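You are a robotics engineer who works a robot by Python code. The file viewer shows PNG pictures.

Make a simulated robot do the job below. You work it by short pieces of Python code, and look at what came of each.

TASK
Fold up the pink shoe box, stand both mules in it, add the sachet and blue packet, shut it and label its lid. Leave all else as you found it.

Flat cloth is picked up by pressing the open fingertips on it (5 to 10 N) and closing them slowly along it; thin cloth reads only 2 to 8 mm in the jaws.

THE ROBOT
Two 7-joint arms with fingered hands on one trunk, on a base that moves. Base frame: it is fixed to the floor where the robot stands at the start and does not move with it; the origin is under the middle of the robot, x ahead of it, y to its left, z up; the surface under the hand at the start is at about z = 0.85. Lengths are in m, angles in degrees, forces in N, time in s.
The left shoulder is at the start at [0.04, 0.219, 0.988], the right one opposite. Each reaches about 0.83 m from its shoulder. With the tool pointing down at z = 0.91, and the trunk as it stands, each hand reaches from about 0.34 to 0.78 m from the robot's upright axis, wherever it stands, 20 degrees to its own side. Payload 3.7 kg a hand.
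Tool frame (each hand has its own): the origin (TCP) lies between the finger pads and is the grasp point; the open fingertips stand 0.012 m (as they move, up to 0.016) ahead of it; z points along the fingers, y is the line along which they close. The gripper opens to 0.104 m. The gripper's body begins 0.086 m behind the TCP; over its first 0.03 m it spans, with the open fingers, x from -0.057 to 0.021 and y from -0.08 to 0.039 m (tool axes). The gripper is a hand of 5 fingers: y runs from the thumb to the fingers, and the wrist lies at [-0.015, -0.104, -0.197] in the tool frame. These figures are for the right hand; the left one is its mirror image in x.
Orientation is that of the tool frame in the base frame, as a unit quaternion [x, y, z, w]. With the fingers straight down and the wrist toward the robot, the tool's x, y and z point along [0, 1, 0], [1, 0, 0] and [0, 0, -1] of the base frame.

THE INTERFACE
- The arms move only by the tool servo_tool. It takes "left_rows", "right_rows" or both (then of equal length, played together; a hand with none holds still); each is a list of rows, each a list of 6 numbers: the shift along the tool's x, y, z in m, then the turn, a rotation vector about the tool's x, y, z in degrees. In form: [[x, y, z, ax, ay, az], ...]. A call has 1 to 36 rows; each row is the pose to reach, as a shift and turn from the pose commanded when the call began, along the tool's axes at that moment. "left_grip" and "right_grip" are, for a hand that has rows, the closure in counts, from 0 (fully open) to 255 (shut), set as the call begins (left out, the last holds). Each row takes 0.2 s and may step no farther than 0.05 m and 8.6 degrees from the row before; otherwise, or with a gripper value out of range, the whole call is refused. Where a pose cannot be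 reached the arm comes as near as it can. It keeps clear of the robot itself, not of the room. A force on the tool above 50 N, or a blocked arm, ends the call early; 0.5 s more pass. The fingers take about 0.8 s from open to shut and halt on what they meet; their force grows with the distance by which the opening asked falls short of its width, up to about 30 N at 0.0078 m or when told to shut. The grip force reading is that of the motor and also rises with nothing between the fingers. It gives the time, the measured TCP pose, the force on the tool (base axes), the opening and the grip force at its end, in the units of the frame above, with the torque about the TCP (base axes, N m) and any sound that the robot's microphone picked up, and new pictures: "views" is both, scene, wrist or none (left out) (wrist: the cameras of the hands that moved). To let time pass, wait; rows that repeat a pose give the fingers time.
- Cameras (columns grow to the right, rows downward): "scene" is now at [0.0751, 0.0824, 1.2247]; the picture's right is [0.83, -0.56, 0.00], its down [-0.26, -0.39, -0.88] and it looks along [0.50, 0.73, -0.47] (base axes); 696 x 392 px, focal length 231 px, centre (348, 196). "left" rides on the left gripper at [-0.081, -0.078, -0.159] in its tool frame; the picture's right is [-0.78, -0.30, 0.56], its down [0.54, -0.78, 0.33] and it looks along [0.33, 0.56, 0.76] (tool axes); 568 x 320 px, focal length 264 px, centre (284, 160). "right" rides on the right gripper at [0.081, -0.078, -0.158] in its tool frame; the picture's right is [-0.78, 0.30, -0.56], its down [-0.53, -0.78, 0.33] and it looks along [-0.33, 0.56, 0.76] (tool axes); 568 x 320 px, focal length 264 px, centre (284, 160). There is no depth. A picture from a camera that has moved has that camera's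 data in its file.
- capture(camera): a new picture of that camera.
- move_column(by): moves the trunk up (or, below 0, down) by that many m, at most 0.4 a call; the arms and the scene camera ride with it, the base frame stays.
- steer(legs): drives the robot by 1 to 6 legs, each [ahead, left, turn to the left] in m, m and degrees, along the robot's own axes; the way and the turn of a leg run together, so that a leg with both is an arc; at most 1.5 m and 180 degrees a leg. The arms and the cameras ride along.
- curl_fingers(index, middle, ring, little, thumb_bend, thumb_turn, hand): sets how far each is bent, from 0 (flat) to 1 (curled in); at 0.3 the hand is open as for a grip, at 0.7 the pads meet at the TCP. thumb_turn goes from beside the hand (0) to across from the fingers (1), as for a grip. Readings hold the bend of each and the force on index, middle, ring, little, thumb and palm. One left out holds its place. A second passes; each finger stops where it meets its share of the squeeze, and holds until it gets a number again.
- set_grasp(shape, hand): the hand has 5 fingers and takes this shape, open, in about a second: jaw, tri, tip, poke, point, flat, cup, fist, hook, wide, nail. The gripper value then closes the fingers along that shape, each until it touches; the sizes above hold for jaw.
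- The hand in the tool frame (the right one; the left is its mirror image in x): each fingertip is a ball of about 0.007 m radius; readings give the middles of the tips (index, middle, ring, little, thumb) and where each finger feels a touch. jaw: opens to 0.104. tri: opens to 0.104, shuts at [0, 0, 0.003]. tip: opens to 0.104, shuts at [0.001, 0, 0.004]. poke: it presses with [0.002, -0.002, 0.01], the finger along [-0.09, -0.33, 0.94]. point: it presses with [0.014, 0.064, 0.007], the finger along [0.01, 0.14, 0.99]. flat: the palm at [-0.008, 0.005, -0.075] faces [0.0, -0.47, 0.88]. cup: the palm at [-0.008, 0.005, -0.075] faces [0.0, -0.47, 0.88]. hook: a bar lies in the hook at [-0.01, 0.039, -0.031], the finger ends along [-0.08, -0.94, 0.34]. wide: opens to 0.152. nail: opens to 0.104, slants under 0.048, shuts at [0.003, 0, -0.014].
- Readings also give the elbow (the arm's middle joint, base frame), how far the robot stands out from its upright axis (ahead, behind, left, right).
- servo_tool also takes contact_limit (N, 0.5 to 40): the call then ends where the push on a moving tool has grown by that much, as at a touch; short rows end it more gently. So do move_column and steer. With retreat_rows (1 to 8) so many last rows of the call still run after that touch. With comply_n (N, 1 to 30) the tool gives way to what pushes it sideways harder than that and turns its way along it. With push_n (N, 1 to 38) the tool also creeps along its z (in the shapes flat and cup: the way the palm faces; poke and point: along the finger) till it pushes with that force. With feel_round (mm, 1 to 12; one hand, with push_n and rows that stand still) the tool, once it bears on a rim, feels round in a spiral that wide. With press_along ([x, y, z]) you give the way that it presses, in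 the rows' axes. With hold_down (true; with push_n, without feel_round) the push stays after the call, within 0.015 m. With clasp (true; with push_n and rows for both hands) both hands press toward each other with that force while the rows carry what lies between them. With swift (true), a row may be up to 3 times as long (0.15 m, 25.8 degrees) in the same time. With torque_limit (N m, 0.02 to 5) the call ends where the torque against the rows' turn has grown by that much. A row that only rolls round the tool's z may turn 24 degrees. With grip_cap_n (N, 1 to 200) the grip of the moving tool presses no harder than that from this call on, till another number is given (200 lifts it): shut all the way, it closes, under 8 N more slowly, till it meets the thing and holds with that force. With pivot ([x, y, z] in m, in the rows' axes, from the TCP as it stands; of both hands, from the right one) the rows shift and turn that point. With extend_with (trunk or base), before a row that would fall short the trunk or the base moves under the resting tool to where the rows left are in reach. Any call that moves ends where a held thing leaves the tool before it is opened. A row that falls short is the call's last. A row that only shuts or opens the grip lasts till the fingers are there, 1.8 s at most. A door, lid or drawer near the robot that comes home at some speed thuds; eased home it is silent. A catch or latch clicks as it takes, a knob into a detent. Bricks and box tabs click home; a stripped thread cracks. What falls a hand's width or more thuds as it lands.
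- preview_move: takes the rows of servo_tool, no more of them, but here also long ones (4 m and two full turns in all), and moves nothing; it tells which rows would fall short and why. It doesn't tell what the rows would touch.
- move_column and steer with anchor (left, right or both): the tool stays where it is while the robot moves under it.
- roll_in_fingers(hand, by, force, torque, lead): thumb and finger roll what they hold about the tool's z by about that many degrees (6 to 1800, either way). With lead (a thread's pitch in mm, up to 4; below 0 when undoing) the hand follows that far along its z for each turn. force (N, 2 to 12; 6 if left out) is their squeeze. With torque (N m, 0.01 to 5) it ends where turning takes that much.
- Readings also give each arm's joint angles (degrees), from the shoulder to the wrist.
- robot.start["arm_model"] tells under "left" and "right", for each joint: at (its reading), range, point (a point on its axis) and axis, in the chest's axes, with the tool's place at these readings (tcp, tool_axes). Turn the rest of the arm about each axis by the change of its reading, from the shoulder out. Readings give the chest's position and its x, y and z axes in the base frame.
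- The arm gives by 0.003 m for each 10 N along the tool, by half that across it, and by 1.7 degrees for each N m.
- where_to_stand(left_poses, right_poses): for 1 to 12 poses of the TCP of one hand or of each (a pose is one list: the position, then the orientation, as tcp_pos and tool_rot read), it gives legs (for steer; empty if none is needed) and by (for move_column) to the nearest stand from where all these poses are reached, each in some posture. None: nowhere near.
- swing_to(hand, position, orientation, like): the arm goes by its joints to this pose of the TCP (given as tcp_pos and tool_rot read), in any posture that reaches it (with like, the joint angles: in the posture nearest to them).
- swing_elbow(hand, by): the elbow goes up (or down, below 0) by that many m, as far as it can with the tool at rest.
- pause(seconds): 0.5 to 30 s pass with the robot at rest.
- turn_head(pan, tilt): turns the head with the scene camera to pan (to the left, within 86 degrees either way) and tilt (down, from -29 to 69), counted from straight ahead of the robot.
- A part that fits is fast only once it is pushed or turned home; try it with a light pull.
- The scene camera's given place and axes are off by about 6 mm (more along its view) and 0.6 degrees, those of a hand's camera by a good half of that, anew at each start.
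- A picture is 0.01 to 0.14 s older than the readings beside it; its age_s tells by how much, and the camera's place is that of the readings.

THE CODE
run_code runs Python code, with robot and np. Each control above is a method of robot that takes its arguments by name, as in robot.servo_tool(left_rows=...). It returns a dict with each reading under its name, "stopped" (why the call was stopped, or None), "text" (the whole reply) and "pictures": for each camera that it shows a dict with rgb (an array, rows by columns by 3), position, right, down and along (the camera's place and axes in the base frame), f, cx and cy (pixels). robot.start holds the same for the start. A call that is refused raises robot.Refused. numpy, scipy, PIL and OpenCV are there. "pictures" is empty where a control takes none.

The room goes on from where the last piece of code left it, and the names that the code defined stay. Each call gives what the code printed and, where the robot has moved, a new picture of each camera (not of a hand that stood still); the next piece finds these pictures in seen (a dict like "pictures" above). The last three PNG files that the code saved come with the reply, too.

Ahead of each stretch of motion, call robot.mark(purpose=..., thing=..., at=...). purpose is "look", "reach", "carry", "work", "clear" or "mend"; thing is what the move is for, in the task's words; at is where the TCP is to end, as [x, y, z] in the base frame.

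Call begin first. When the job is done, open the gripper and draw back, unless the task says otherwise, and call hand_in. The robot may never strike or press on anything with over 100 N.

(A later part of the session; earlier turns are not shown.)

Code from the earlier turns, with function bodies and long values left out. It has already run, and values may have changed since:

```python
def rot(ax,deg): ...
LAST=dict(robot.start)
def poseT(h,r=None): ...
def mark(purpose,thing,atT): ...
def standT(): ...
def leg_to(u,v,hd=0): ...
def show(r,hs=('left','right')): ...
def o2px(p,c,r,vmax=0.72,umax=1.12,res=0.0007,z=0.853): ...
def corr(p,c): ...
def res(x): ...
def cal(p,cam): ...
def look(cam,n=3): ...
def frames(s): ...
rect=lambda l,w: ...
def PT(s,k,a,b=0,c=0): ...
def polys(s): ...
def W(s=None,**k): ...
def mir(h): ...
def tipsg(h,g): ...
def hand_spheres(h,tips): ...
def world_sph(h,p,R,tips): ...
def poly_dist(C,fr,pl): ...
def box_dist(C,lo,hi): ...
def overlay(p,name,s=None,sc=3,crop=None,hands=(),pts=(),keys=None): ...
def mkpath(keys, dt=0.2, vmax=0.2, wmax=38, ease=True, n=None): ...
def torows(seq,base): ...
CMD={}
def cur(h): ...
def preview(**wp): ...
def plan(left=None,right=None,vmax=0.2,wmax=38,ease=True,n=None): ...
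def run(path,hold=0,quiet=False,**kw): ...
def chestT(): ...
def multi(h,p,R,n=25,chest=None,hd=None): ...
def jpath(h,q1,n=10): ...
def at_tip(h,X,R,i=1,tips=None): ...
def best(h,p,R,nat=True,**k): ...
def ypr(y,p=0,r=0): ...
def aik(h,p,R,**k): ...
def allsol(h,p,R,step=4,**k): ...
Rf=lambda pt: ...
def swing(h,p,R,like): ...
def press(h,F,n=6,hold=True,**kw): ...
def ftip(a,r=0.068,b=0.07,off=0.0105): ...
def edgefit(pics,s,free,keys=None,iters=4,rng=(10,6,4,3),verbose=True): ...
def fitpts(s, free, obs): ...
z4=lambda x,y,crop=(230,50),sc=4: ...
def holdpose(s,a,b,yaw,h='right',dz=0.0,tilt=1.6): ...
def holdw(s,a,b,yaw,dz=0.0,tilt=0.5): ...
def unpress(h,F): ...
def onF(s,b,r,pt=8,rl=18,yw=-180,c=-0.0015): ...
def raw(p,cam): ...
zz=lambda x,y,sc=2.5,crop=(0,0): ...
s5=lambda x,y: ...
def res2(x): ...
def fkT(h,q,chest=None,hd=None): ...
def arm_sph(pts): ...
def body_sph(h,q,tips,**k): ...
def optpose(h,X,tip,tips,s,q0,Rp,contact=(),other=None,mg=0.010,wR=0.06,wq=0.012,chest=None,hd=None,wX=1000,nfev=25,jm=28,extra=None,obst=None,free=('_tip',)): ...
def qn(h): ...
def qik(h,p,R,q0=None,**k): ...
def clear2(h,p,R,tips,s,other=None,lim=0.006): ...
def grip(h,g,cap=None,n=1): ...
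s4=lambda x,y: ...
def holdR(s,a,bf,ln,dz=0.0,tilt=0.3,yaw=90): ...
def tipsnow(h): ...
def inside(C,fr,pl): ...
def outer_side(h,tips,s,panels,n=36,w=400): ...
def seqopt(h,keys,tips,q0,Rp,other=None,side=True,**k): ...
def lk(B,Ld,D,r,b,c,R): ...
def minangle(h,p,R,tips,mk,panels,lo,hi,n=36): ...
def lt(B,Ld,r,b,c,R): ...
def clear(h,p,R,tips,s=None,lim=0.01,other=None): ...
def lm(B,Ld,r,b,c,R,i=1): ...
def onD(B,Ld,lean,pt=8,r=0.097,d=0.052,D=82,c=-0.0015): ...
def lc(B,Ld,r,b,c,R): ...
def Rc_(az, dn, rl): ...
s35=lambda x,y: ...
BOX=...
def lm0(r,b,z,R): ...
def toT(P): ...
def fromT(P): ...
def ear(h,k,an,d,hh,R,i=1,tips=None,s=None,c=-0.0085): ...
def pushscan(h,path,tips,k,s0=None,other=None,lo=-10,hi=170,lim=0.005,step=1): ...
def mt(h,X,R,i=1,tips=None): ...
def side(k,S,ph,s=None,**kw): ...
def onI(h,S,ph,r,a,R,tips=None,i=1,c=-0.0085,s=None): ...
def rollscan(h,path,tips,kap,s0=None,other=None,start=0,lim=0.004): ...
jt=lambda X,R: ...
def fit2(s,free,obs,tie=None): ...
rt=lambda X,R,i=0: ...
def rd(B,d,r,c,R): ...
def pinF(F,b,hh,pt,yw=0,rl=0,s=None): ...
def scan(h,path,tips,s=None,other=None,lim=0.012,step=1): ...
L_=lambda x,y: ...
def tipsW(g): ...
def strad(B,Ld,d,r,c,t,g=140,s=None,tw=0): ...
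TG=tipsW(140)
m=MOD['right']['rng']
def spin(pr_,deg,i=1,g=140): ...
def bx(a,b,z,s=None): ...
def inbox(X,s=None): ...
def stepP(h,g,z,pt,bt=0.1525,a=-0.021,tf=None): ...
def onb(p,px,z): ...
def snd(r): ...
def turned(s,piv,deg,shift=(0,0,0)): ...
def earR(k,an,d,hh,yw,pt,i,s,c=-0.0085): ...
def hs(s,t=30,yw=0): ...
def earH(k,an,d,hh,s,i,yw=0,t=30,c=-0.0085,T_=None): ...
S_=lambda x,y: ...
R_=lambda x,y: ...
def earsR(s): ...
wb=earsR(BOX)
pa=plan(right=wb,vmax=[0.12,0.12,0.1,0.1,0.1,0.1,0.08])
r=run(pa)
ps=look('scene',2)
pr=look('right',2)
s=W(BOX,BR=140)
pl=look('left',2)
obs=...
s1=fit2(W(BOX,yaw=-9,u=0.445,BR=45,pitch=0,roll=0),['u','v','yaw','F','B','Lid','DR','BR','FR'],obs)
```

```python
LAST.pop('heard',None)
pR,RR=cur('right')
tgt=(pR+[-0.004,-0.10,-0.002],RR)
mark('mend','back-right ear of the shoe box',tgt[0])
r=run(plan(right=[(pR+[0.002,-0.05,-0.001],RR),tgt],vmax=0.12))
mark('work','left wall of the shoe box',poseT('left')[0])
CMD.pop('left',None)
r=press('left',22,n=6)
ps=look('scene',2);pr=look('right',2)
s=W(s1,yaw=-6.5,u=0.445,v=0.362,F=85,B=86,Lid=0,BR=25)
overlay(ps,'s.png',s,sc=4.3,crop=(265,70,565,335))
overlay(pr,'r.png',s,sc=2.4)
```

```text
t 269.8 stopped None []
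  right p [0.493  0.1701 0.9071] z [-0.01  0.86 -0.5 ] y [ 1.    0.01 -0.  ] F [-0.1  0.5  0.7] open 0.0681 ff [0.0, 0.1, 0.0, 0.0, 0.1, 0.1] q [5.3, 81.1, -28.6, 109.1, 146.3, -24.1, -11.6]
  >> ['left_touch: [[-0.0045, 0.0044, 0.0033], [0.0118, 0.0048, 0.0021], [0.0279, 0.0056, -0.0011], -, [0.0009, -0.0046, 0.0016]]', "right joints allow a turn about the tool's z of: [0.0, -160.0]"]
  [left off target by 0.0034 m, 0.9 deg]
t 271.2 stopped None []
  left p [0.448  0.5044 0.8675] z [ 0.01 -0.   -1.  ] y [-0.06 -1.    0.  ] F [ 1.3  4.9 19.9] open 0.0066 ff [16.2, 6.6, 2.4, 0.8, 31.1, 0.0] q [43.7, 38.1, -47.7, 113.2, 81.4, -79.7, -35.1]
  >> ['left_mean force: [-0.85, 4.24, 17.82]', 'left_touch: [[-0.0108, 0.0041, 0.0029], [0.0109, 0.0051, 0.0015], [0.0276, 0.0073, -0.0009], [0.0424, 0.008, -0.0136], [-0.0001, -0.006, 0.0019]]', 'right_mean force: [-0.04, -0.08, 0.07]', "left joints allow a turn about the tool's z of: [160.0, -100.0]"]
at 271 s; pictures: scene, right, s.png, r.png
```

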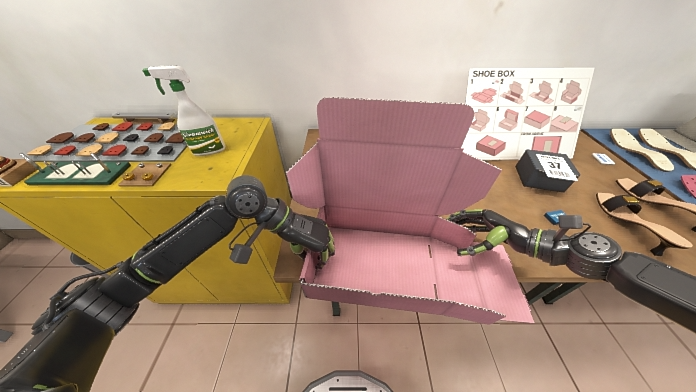

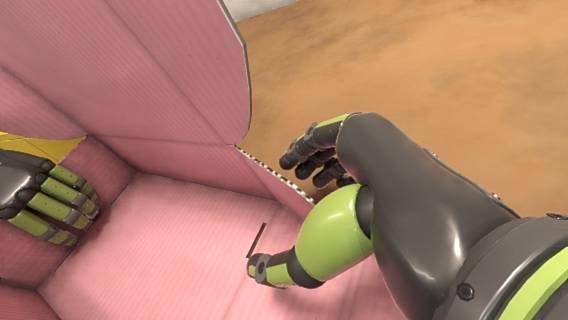

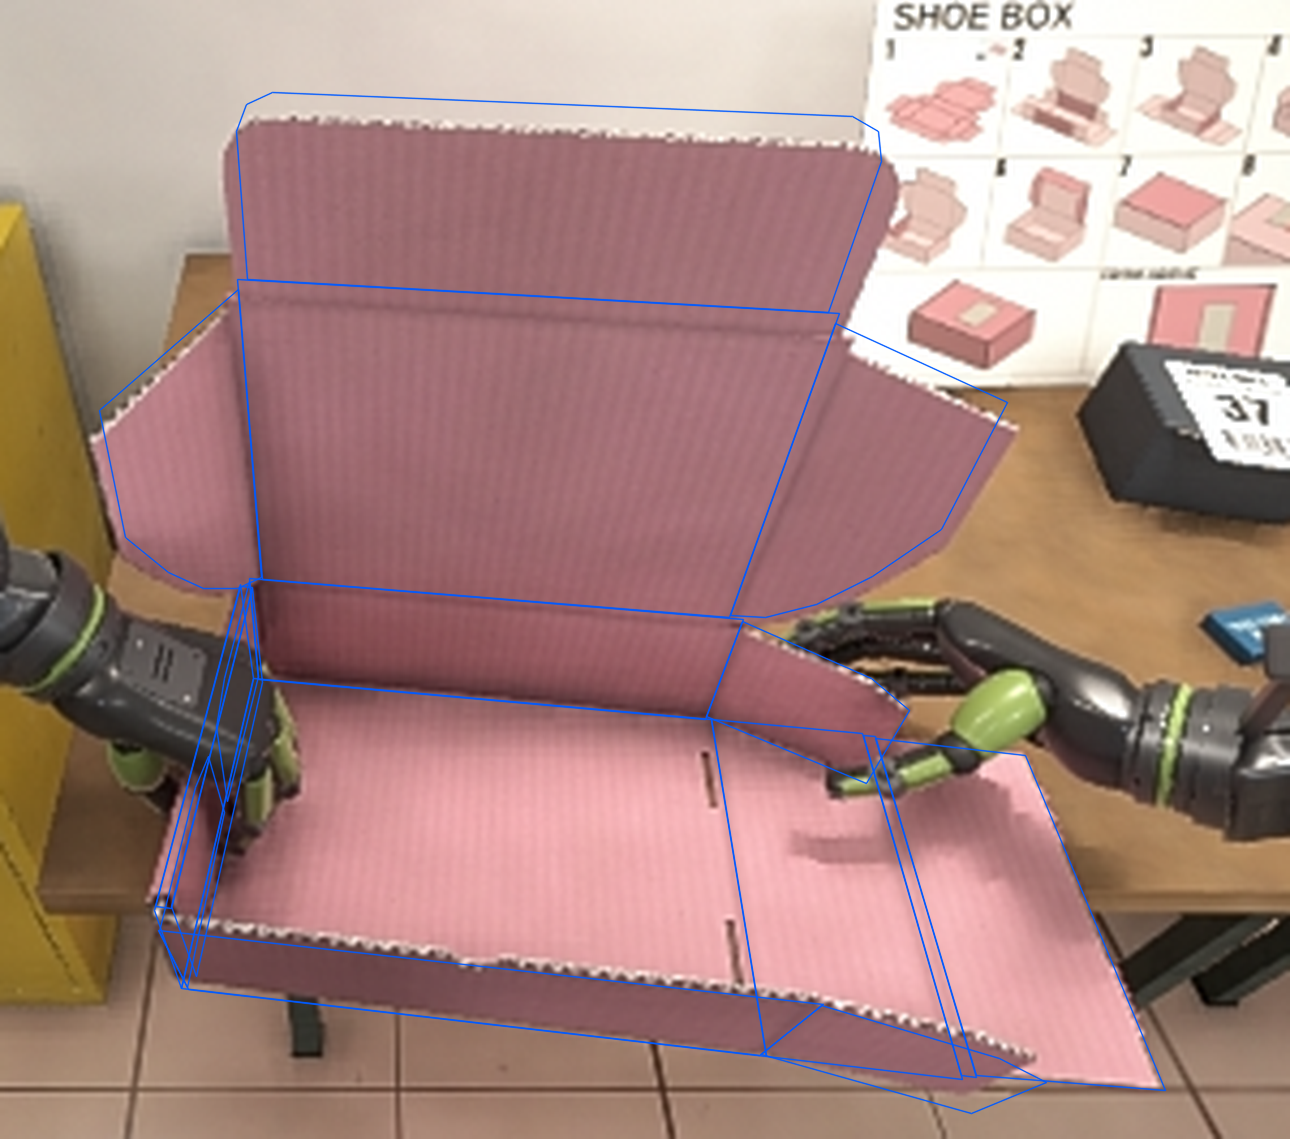

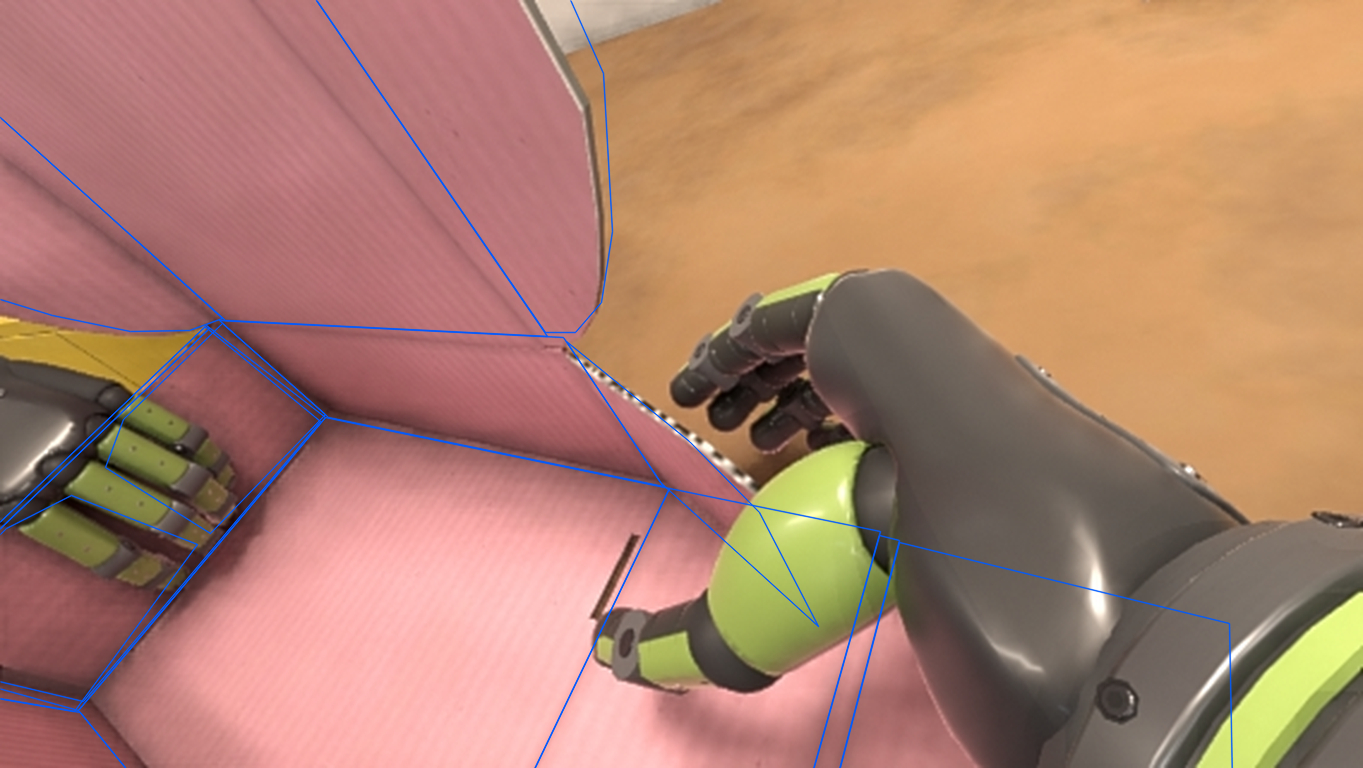

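```python
obs=[(ps,S_(711,719),'base',(0.0955,-0.139)),(ps,S_(1165,1090),'IR',(0.0855,-0.091)),(ps,S_(1028,756),'IR',(0.0855,0.091)),(ps,S_(155,914),'F',(0.088,0.139)),(ps,S_(184,989),'base',(-0.0975,0.1425)),
(ps,S_(738,622),'B',(0.088,-0.135)),(ps,S_(1019,428),'DR',(0.08,0.154)),(ps,S_(848,341),'Lid',(0.187,-0.13)),(ps,S_(232,298),'Lid',(0.187,0.13)),(ps,S_(1036,1056),'FR',(0.093,0.069)),(ps,S_(258,586),'B',(0.088,0.135)),(ps,S_(908,712),'BR',(0.093,0.069)),
(pr,R_(330,415),'base',(0.0955,0.135)),(pr,R_(667,487),'base',(0.0955,-0.139)),(pr,R_(563,347),'B',(0.088,-0.139)),(pr,R_(586,105),'DR',(0.08,0.081)),(pr,R_(82,703),'base',(-0.0955,0.135))]
s1=fit2(s,['u','v','yaw','F','B','Lid','DR','BR','FR'],obs);BOX.update(s1)
wb=[earH('BR',27,0.06,0.042,BOX,1,6,c=-0.016),earH('BR',58,0.06,0.042,BOX,1,10),earH('BR',88,0.06,0.042,BOX,1,12),earH('BR',116,0.06,0.042,BOX,1,11),earH('BR',139,0.06,0.042,BOX,1,8)]
pa=plan(right=wb,vmax=[0.08,0.09,0.09,0.09,0.07])
pushscan('right',pa,TG,'BR',lim=0.008)
pv=preview(right=pa['right'])
```

```text
{'u': 0.4466, 'v': 0.3616, 'yaw': -6.923, 'F': 87.3035, 'B': 88.7093, 'Lid': 2.7534, 'DR': 5.4974, 'BR': 23.079, 'FR': -4.8404} res [-1.   0.2 -0.1  0.4 -0.1  0.1  1.3  0.3 -0.7 -1.   0.1  0.2  0.8 -0.2  0.3 -0.3  0.3  0.7  0.8 -0.2 -0.3 -1.2  1.   0.2  1.4  0.5 -1.2  0.3 -1.4
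 -1.  -0.7 -0.7  2.5  1.8]
0 [0.528 0.162 0.895] 4.0 {'idx_tip>BR': 1, 'mid_tip>BR': 2, 'ring_tip>BR': 6} [ -9.  77. -11. 109. 137. -27.  -5.]
1 [0.514 0.154 0.895] 17.0 {'idx_tip>BR': 1, 'mid_tip>BR': 4} [-22.  73.   4. 111. 129. -31.   0.]
2 [0.501 0.155 0.895] 30.0 {'idx_tip>BR': 1, 'mid_tip>BR': 6} [-29.  72.  10. 113. 130. -31.  -1.]
3 [0.486 0.166 0.895] 49.0 {'idx_tip>BR': 0, 'mid_tip>BR': 7} [-33.  71.  14. 116. 129. -31.  -1.]
4 [0.475 0.18  0.896] 67.0 {'idx_tip>BR': 0, 'mid_tip>BR': 8} [-34.  71.  14. 118. 127. -32.   0.]
5 [0.468 0.197 0.896] 84.0 {'idx_tip>BR': 0} [-33.  70.  12. 120. 123. -31.   3.]
6 [0.466 0.214 0.896] 100.0 {'idx_tip>BR': 0, 'mid_tip>BR': 8} [-29.  69.   8. 122. 118. -30.   8.]
7 [0.47  0.231 0.896] 116.0 {'idx_tip>BR': 1, 'mid_tip>BR': 7} [-24.  74.  -1. 124. 118. -22.  10.]
8 [0.474 0.244 0.896] 127.0 {'idx>BR': 7, 'idx_tip>BR': 0, 'mid_tip>BR': 5} [-17.  73.  -7. 126. 108. -20.  20.]
9 [0.482 0.253 0.896] 138.0 {'idx>BR': 5, 'idx_tip>BR': 1, 'mid_tip>BR': 5} [-11.  73. -14. 126.  97. -18.  32.]
10 [0.486 0.257 0.896] 142.0 {'idx>BR': 3, 'idx_tip>BR': 0, 'mid>BR': 7, 'mid_tip>BR': 4} [ -8.  72. -17. 127.  92. -18.  37.]
every row is in reach
right fingertips at the last pose, as now bent (base frame): [[0.326, 0.446, 0.91], [0.33, 0.437, 0.895], [0.336, 0.428, 0.882], [0.346, 0.412, 0.877], [0.252, 0.405, 0.905]]
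at 271 s; pictures: scene
```

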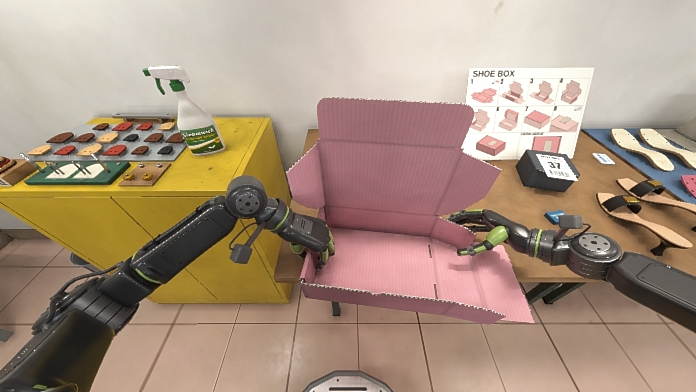

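```python
mark('work','back-right ear of the shoe box',wb[-1][0])
r=run(pa);snd(r);show(r,['left'])
ps=look('scene',2);pr=look('right',2);pl=look('left',2)
s=W(BOX,BR=140)
overlay(ps,'s.png',s,sc=4.3,crop=(265,70,565,335))
overlay(pr,'r.png',s,sc=2.4);overlay(pl,'l.png',s,sc=2.4)
```

```text
t 274.7 stopped None []
  right p [0.4439 0.2585 0.9064] z [-0.01  0.86 -0.5 ] y [1.   0.02 0.  ] F [-0.9  0.5  0.1] open 0.0674 ff [0.0, 0.9, 0.0, 0.0, 0.0, 0.0] q [14.7, 81.7, -45.9, 126.7, 106.5, -6.1, 26.3]
  >> ['left_touch: [[-0.0087, 0.0041, 0.0028], [0.0109, 0.0056, 0.0026], [0.0278, 0.0062, -0.0018], [0.0437, 0.0083, -0.0129], [0.0006, -0.0048, 0.0014]]', 'right_touch: [-, [-0.01, 0.0591, -0.0066], -, -, -]', "right joints allow a turn about the tool's z of: [0.0, 0.0]"]
SOUND: []
t 274.7 stopped None []
  left p [0.4473 0.5045 0.8664] z [ 0.   -0.01 -1.  ] y [-0.06 -1.    0.01] F [ 0.7  5.1 20.9] open 0.0069 ff [14.8, 7.1, 2.5, 1.2, 30.4, 0.0] q [43.5, 38.1, -47.8, 113.2, 81.3, -79.6, -35.4]
at 275 s; pictures: scene, right, s.png, r.png, l.png
```

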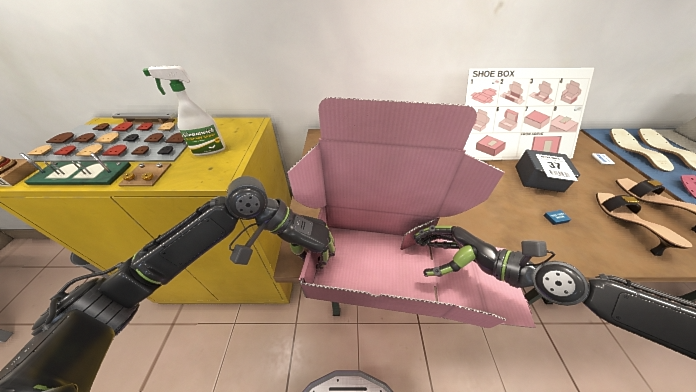

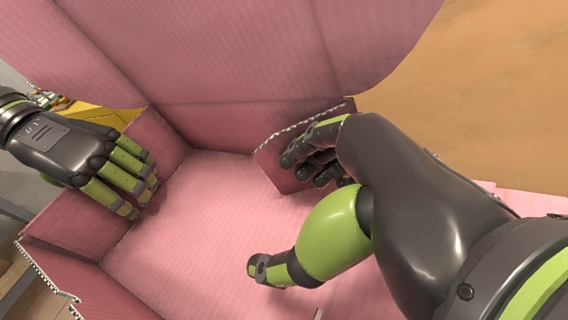

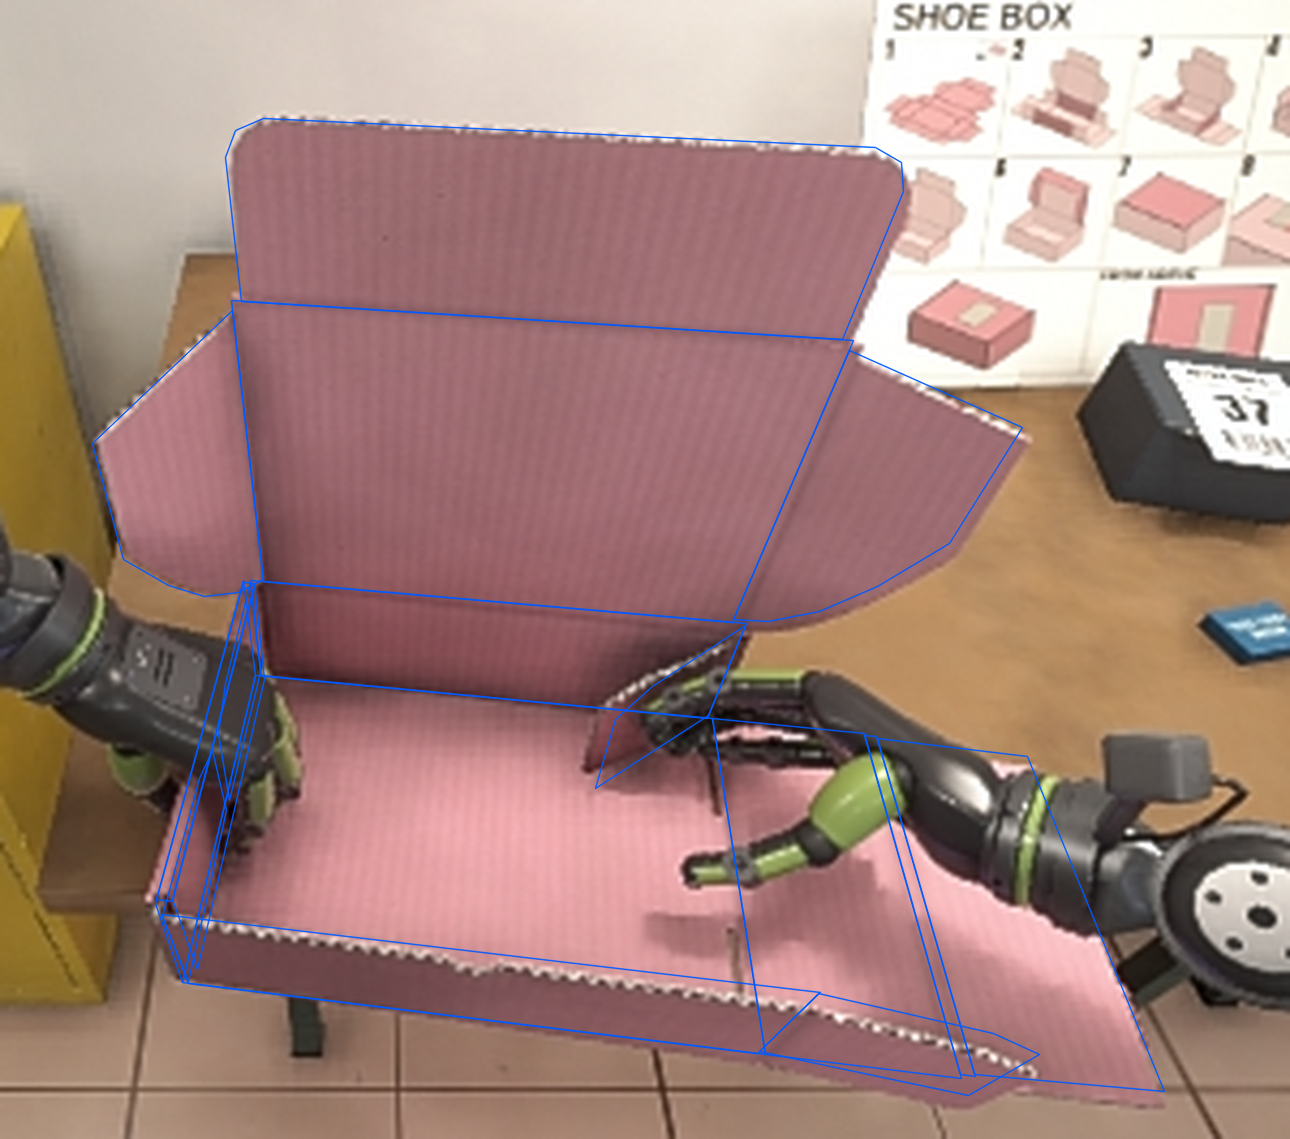

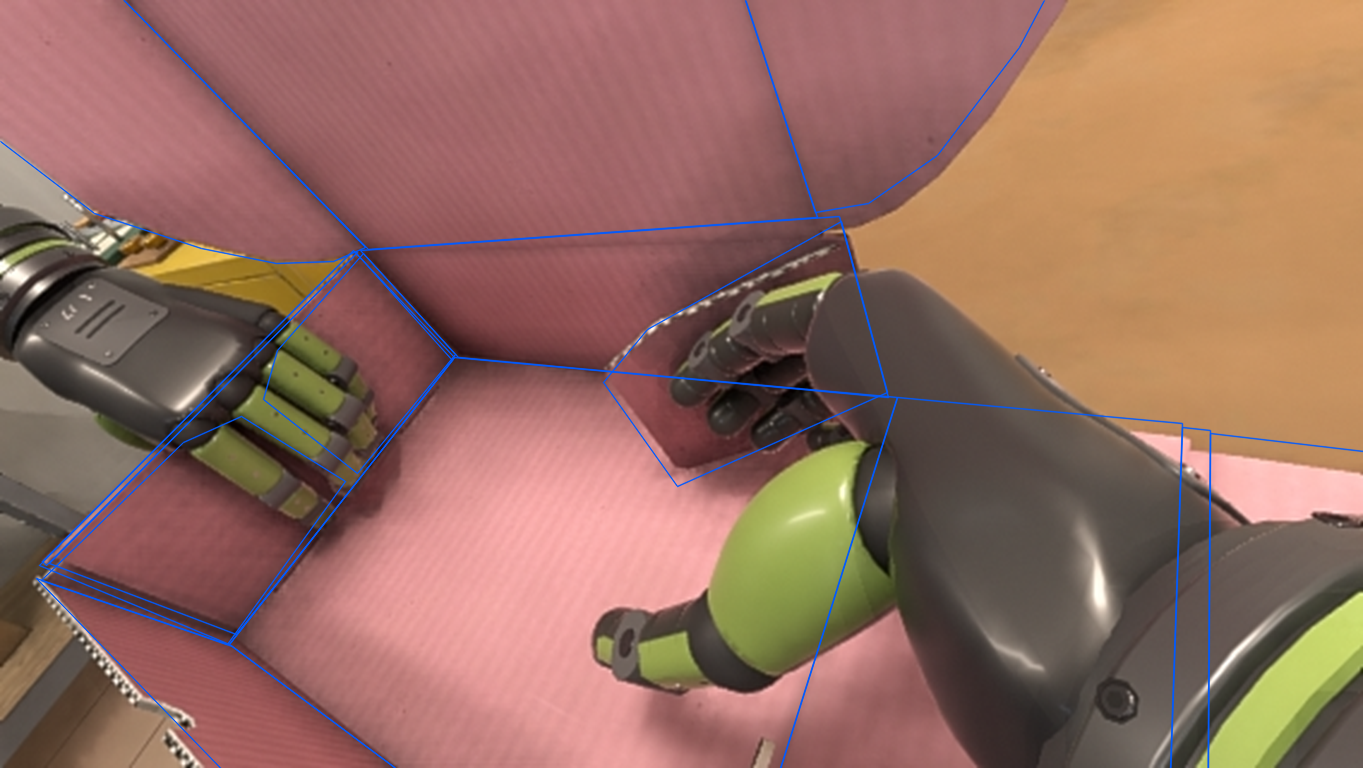

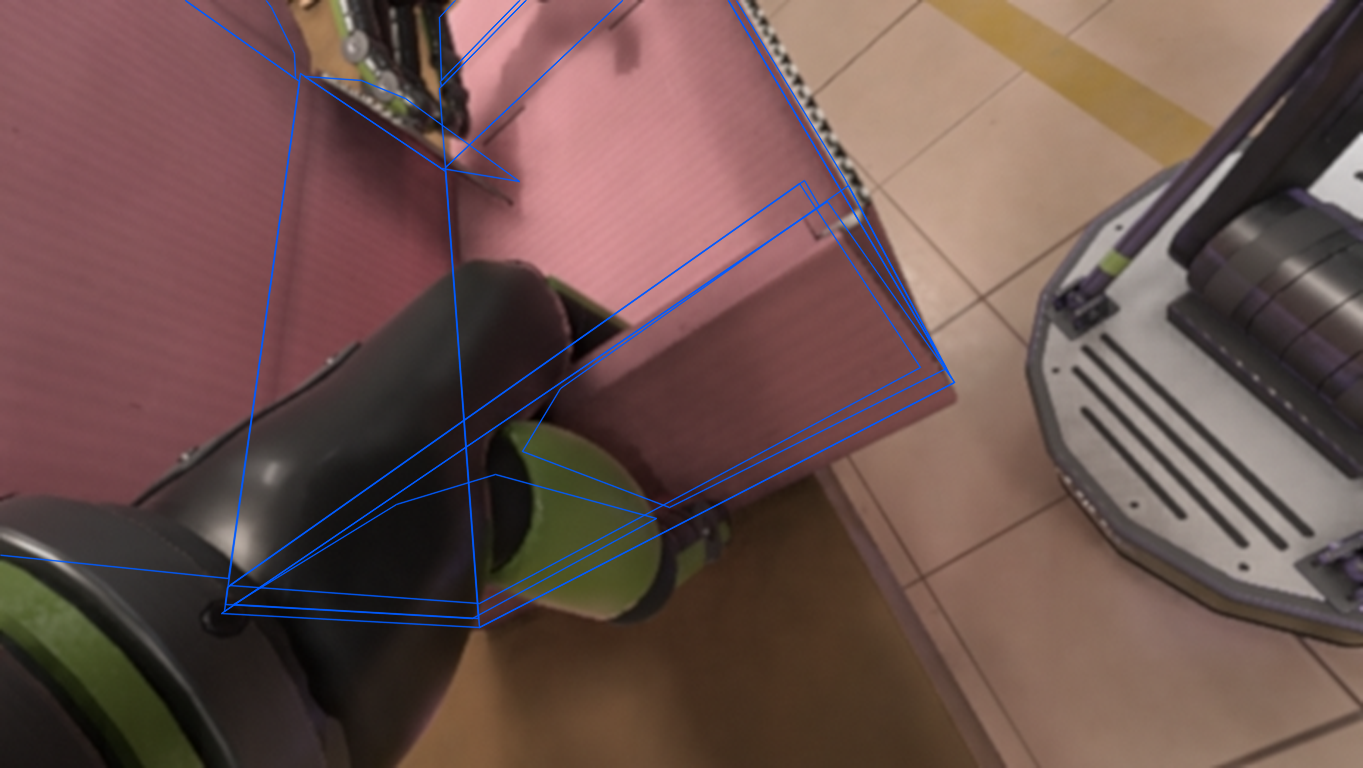

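```python
obs=[(ps,S_(714,727),'base',(0.0955,-0.139)),(ps,S_(1163,1107),'IR',(0.0855,-0.091)),(ps,S_(155,914),'F',(0.088,0.139)),(ps,S_(184,989),'base',(-0.0975,0.1425)),
(ps,S_(1030,438),'DR',(0.08,0.154)),(ps,S_(861,347),'Lid',(0.187,-0.13)),(ps,S_(232,296),'Lid',(0.187,0.13)),(ps,S_(1038,1073),'FR',(0.093,0.069)),(ps,S_(258,586),'B',(0.088,0.135)),(ps,S_(587,771),'BR',(0.093,0.003)),
(pr,R_(457,357),'base',(0.0955,0.135)),(pr,R_(843,233),'B',(0.088,-0.139)),(pr,R_(675,469),'BR',(0.093,0.003)),(pr,R_(606,372),'BR',(0.093,0.069)),(pr,R_(236,640),'base',(-0.0955,0.135)),(pr,R_(1190,437),'SR',(0.0895,0.0965))]
s1=fit2(W(BOX,BR=148),['u','v','yaw','F','B','Lid','DR','BR','FR'],obs);BOX.update(s1)
pR,RR=cur('right');T40=tipsW(45)
for da in(-0.012,-0.008,-0.004):
    print(da,minangle('right',pR+RR[:,1]*da+RR[:,2]*0.004,RR,T40,lambda a:W(BOX,BR=a),['BR'],100,178),clear('right',pR+RR[:,1]*da,RR,T40,W(BOX,BR=175),0.012))
print(minangle('right',pR,RR,TG,lambda a:W(BOX,BR=a),['BR'],100,178))
```

```text
{'u': 0.4454, 'v': 0.361, 'yaw': -7.8878, 'F': 86.287, 'B': 91.2742, 'Lid': -0.5948, 'DR': 5.7711, 'BR': 148.6415, 'FR': -5.367} res [-0.6 -0.6  1.3 -0.2  0.9  0.2 -0.9 -1.8  0.7 -0.3 -0.9 -0.2  1.6  1.2  0.9 -0.2  0.5 -0.4 -1.2  0.9  2.9  0.2 -1.5 -1.   0.2 -0.1 -2.5 -0.   0.9
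  1.5  0.4  0.1]
-0.012 160.0 {}
-0.008 164.0 {'ring_tip>B': 11, 'lit_tip>B': 10, 'idx_tip>BR': 10, 'mid_tip>BR': 9, 'ring_tip>BR': 8, 'lit_tip>BR': 10}
-0.004 169.0 {'idx>B': 10, 'idx_tip>B': 10, 'mid>B': 10, 'mid_tip>B': 9, 'ring>B': 9, 'ring_tip>B': 7, 'lit_tip>B': 6, 'idx>BR': 8, 'idx_tip>BR': 6, 'mid>BR': 9, 'mid_tip>BR': 5, 'ring>BR': 8, 'ring_tip>BR': 4, 'lit_tip>BR': 6}
148.0
at 275 s; pictures: none, as the robot has not moved
```

```python
def thb(a,b,z,yw,t=30,T_=None): return at_tip('right',bx(a,b,z),hs(BOX,t,yw),4,TG if T_ is None else T_)
wf=[thb(-0.022,-0.185,0.056,10),thb(-0.075,-0.262,0.058,16),thb(-0.125,-0.257,0.058,20),thb(-0.128,-0.205,0.056,20),
    earH('FR',22,0.064,0.055,BOX,4,18),earH('FR',55,0.064,0.055,BOX,4,14),earH('FR',88,0.062,0.055,BOX,4,9),(bx(0.0,-0.083,0.057),hs(BOX,30,3))]
pa=plan(right=wf,vmax=[0.15,0.18,0.15,0.13,0.1,0.1,0.1,0.1])
q=qn('right')
for i,(p,R) in enumerate(pa['right']):
    a=minangle('right',p,R,TG,lambda a:W(BOX,FR=a),['FR'],-6,178,n=45) if i>10 else -5
    b_=minangle('right',p,R,TG,lambda a:W(BOX,BR=a),['BR'],82,178,n=45)
    q2=qik('right',p,R,q);q=q if q2 is None else q2
    print(i,inbox(p+R@TG[4]).round(3),a,b_,clear2('right',p,R,TG,W(BOX,FR=a,BR=b_),None,0.012),None if q2 is None else (q2.round(0),int(np.minimum(q2-m[:,0],m[:,1]-q2).min())))
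p,R=wf[-1]
for g in(70,55,45):print(g,[minangle('right',p,R,tipsW(g),lambda a:W(BOX,**{k:a}),[k],82,178,n=45) for k in('FR','BR')])
pv=preview(right=pa['right'])
```

```text
0 [-0.028 -0.124  0.054] -5 139.0 {'idx>BR': 4, 'idx_tip>BR': 1, 'mid>BR': 9, 'mid_tip>BR': 5, 'ring_tip>BR': 11} (array([  3.,  83., -34., 125., 130.,  -9.,   3.]), 19)
1 [-0.024 -0.154  0.055] -5 108.0 {'idx_tip>BR': 0, 'mid_tip>BR': 8} (array([-26.,  80.,  -1., 122., 134., -18.,  -2.]), 22)
2 [-0.022 -0.182  0.056] -5 82 {'idx_tip>BR': 12} (array([-35.,  76.,  12., 118., 134., -26.,  -4.]), 25)
3 [-0.031 -0.217  0.057] -5 82 {} (array([-37.,  67.,  21., 114., 128., -41.,  -2.]), 29)
4 [-0.056 -0.251  0.058] -5 82 {} (array([-39.,  58.,  31., 112., 124., -55.,  -3.]), 27)
5 [-0.085 -0.263  0.058] -5 82 {} (array([-36.,  49.,  37., 113., 119., -67.,  -1.]), 29)
6 [-0.119 -0.261  0.058] -5 82 {} (array([-38.,  42.,  41., 117., 116., -74.,  -1.]), 26)
7 [-0.127 -0.243  0.058] -5 82 {} (array([-38.,  40.,  40., 120., 114., -74.,   0.]), 23)
8 [-0.129 -0.211  0.056] -5 82 {'thumb>FR': 9, 'thumb_tip>FR': 12} (array([-36.,  38.,  36., 125., 109., -71.,   5.]), 18)
9 [-0.123 -0.204  0.056] -5 82 {'thumb>FR': 3, 'thumb_tip>FR': 7} (array([-35.,  38.,  34., 126., 108., -70.,   6.]), 18)
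10 [-0.101 -0.203  0.056] -5 82 {'thumb>FR': -1, 'thumb_tip>FR': -3} (array([-30.,  40.,  31., 123., 107., -69.,   8.]), 20)
11 [-0.079 -0.2    0.056] 26.0 82 {'thumb>FR': 7, 'thumb_tip>FR': 0, 'idx_tip>BR': 11} (array([-26.,  41.,  28., 121., 105., -67.,  10.]), 23)
12 [-0.061 -0.19   0.057] 45.0 82 {'thumb_tip>FR': 0, 'idx_tip>BR': 6} (array([-23.,  41.,  25., 121., 102., -65.,  13.]), 23)
13 [-0.048 -0.176  0.058] 62.0 84.0 {'thumb_tip>FR': 0, 'idx_tip>BR': 0, 'mid_tip>BR': 8} (array([-20.,  41.,  22., 122.,  97., -62.,  18.]), 22)
14 [-0.039 -0.155  0.059] 83.0 102.0 {'thumb_tip>FR': 0, 'idx_tip>BR': 0, 'mid_tip>BR': 8} (array([-18.,  39.,  19., 124.,  91., -59.,  24.]), 19)
15 [-0.039 -0.135  0.059] 101.0 120.0 {'thumb_tip>FR': 0, 'idx>BR': 11, 'idx_tip>BR': 1, 'mid_tip>BR': 7} (array([-18.,  38.,  16., 127.,  85., -57.,  29.]), 16)
16 [-0.04  -0.115  0.058] 119.0 133.0 {'thumb_tip>FR': 0, 'idx>BR': 6, 'idx_tip>BR': 0, 'mid_tip>BR': 5} (array([-17.,  36.,  13., 130.,  78., -55.,  34.]), 13)
17 [-0.042 -0.093  0.057] 135.0 143.0 {'thumb>FR': 12, 'thumb_tip>FR': 1, 'idx>BR': 4, 'idx_tip>BR': 1, 'mid>BR': 9, 'mid_tip>BR': 5, 'ring_tip>BR': 11} (array([-17.,  35.,   9., 133.,  70., -53.,  40.]), 11)
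18 [-0.043 -0.083  0.056] 140.0 146.0 {'thumb>FR': 9, 'thumb_tip>FR': 0, 'idx>BR': 3, 'idx_tip>BR': 1, 'mid>BR': 8, 'mid_tip>BR': 5, 'ring_tip>BR': 10} (array([-17.,  34.,   7., 134.,  66., -53.,  42.]), 9)
70 [np.float64(152.0), np.float64(159.0)]
55 [np.float64(155.0), np.float64(161.0)]
45 [np.float64(157.0), np.float64(163.0)]
every row is in reach
right fingertips at the last pose, as now bent (base frame): [[0.31, 0.457, 0.912], [0.313, 0.448, 0.896], [0.319, 0.438, 0.884], [0.327, 0.422, 0.879], [0.233, 0.424, 0.907]]
at 275 s; pictures: scene
```

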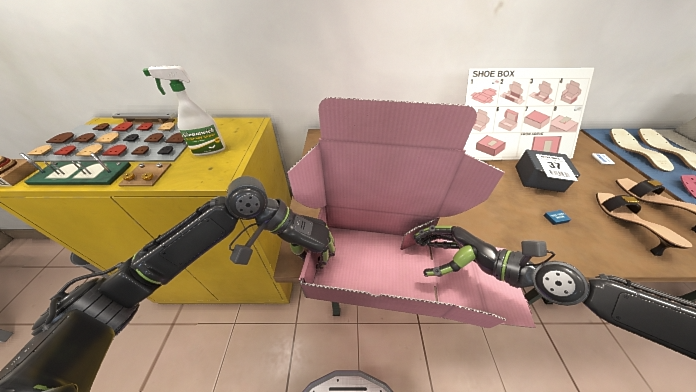

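```python
wf[-1]=(bx(-0.003,-0.083,0.057),hs(BOX,30,3))
pa=plan(right=wf,vmax=[0.15,0.18,0.15,0.13,0.09,0.09,0.1,0.1])
mark('work','front-right ear of the shoe box',wf[-1][0])
r=run(pa);snd(r)
F_=np.linalg.norm(r['right_contact_force']);print(F_)
if F_<4:
    r=run({'right':[cur('right')]*3},right_grip=45)
ps=look('scene',2);pr=look('right',2);pl=look('left',2)
s=W(BOX,BR=160,FR=160)
overlay(ps,'s.png',s,sc=4.3,crop=(265,70,565,335))
overlay(pr,'r.png',s,sc=2.4)
```

```text
t 279.4 stopped None []
  right p [0.4297 0.2808 0.9096] z [ 0.08  0.86 -0.5 ] y [ 1.   -0.09  0.  ] F [-0.  -1.7 -0.6] open 0.0688 ff [0.5, 0.1, 0.0, 0.0, 0.6, 0.0] q [-18.2, 59.4, -5.4, 134.6, 60.7, -27.3, 61.0]
  >> ['left_touch: [[-0.0086, 0.0035, 0.0026], [0.0111, 0.006, 0.0034], [0.0284, 0.0068, -0.0006], [0.0419, 0.0085, -0.0128], [0.0011, -0.0042, 0.0026]]', 'right_touch: [[0.0101, 0.0467, 0.0085], -, -, -, [0.0032, -0.0464, 0.0122]]', "right joints allow a turn about the tool's z of: [120.0, -10.0]"]
SOUND: []
1.8466185312619388
t 281.3 stopped None []
  right p [0.4297 0.2809 0.9079] z [ 0.08  0.86 -0.5 ] y [ 1.   -0.09  0.  ] F [ 0.  -0.2 -1.3] open 0.1215 ff [0.5, 0.0, 0.0, 0.0, 0.7, 0.1] q [-18.4, 59.2, -5.4, 134.7, 60.5, -27.4, 61.0]
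  >> ['left_mean force: [-0.74, 3.72, 21.48]', 'left_touch: [[-0.0094, 0.0043, 0.0029], [0.0106, 0.0064, 0.0031], [0.028, 0.0065, -0.0006], [0.042, 0.0091, -0.0132], [0.0012, -0.0039, 0.0022]]', 'right_mean force: [0.32, -0.19, -0.09]', 'right_touch: [[0.0104, 0.0706, 0.0053], -, -, -, [0.0041, -0.0693, 0.0066]]', "right joints allow a turn about the tool's z of: [120.0, -10.0]"]
at 282 s; pictures: scene, right, s.png, r.png
```

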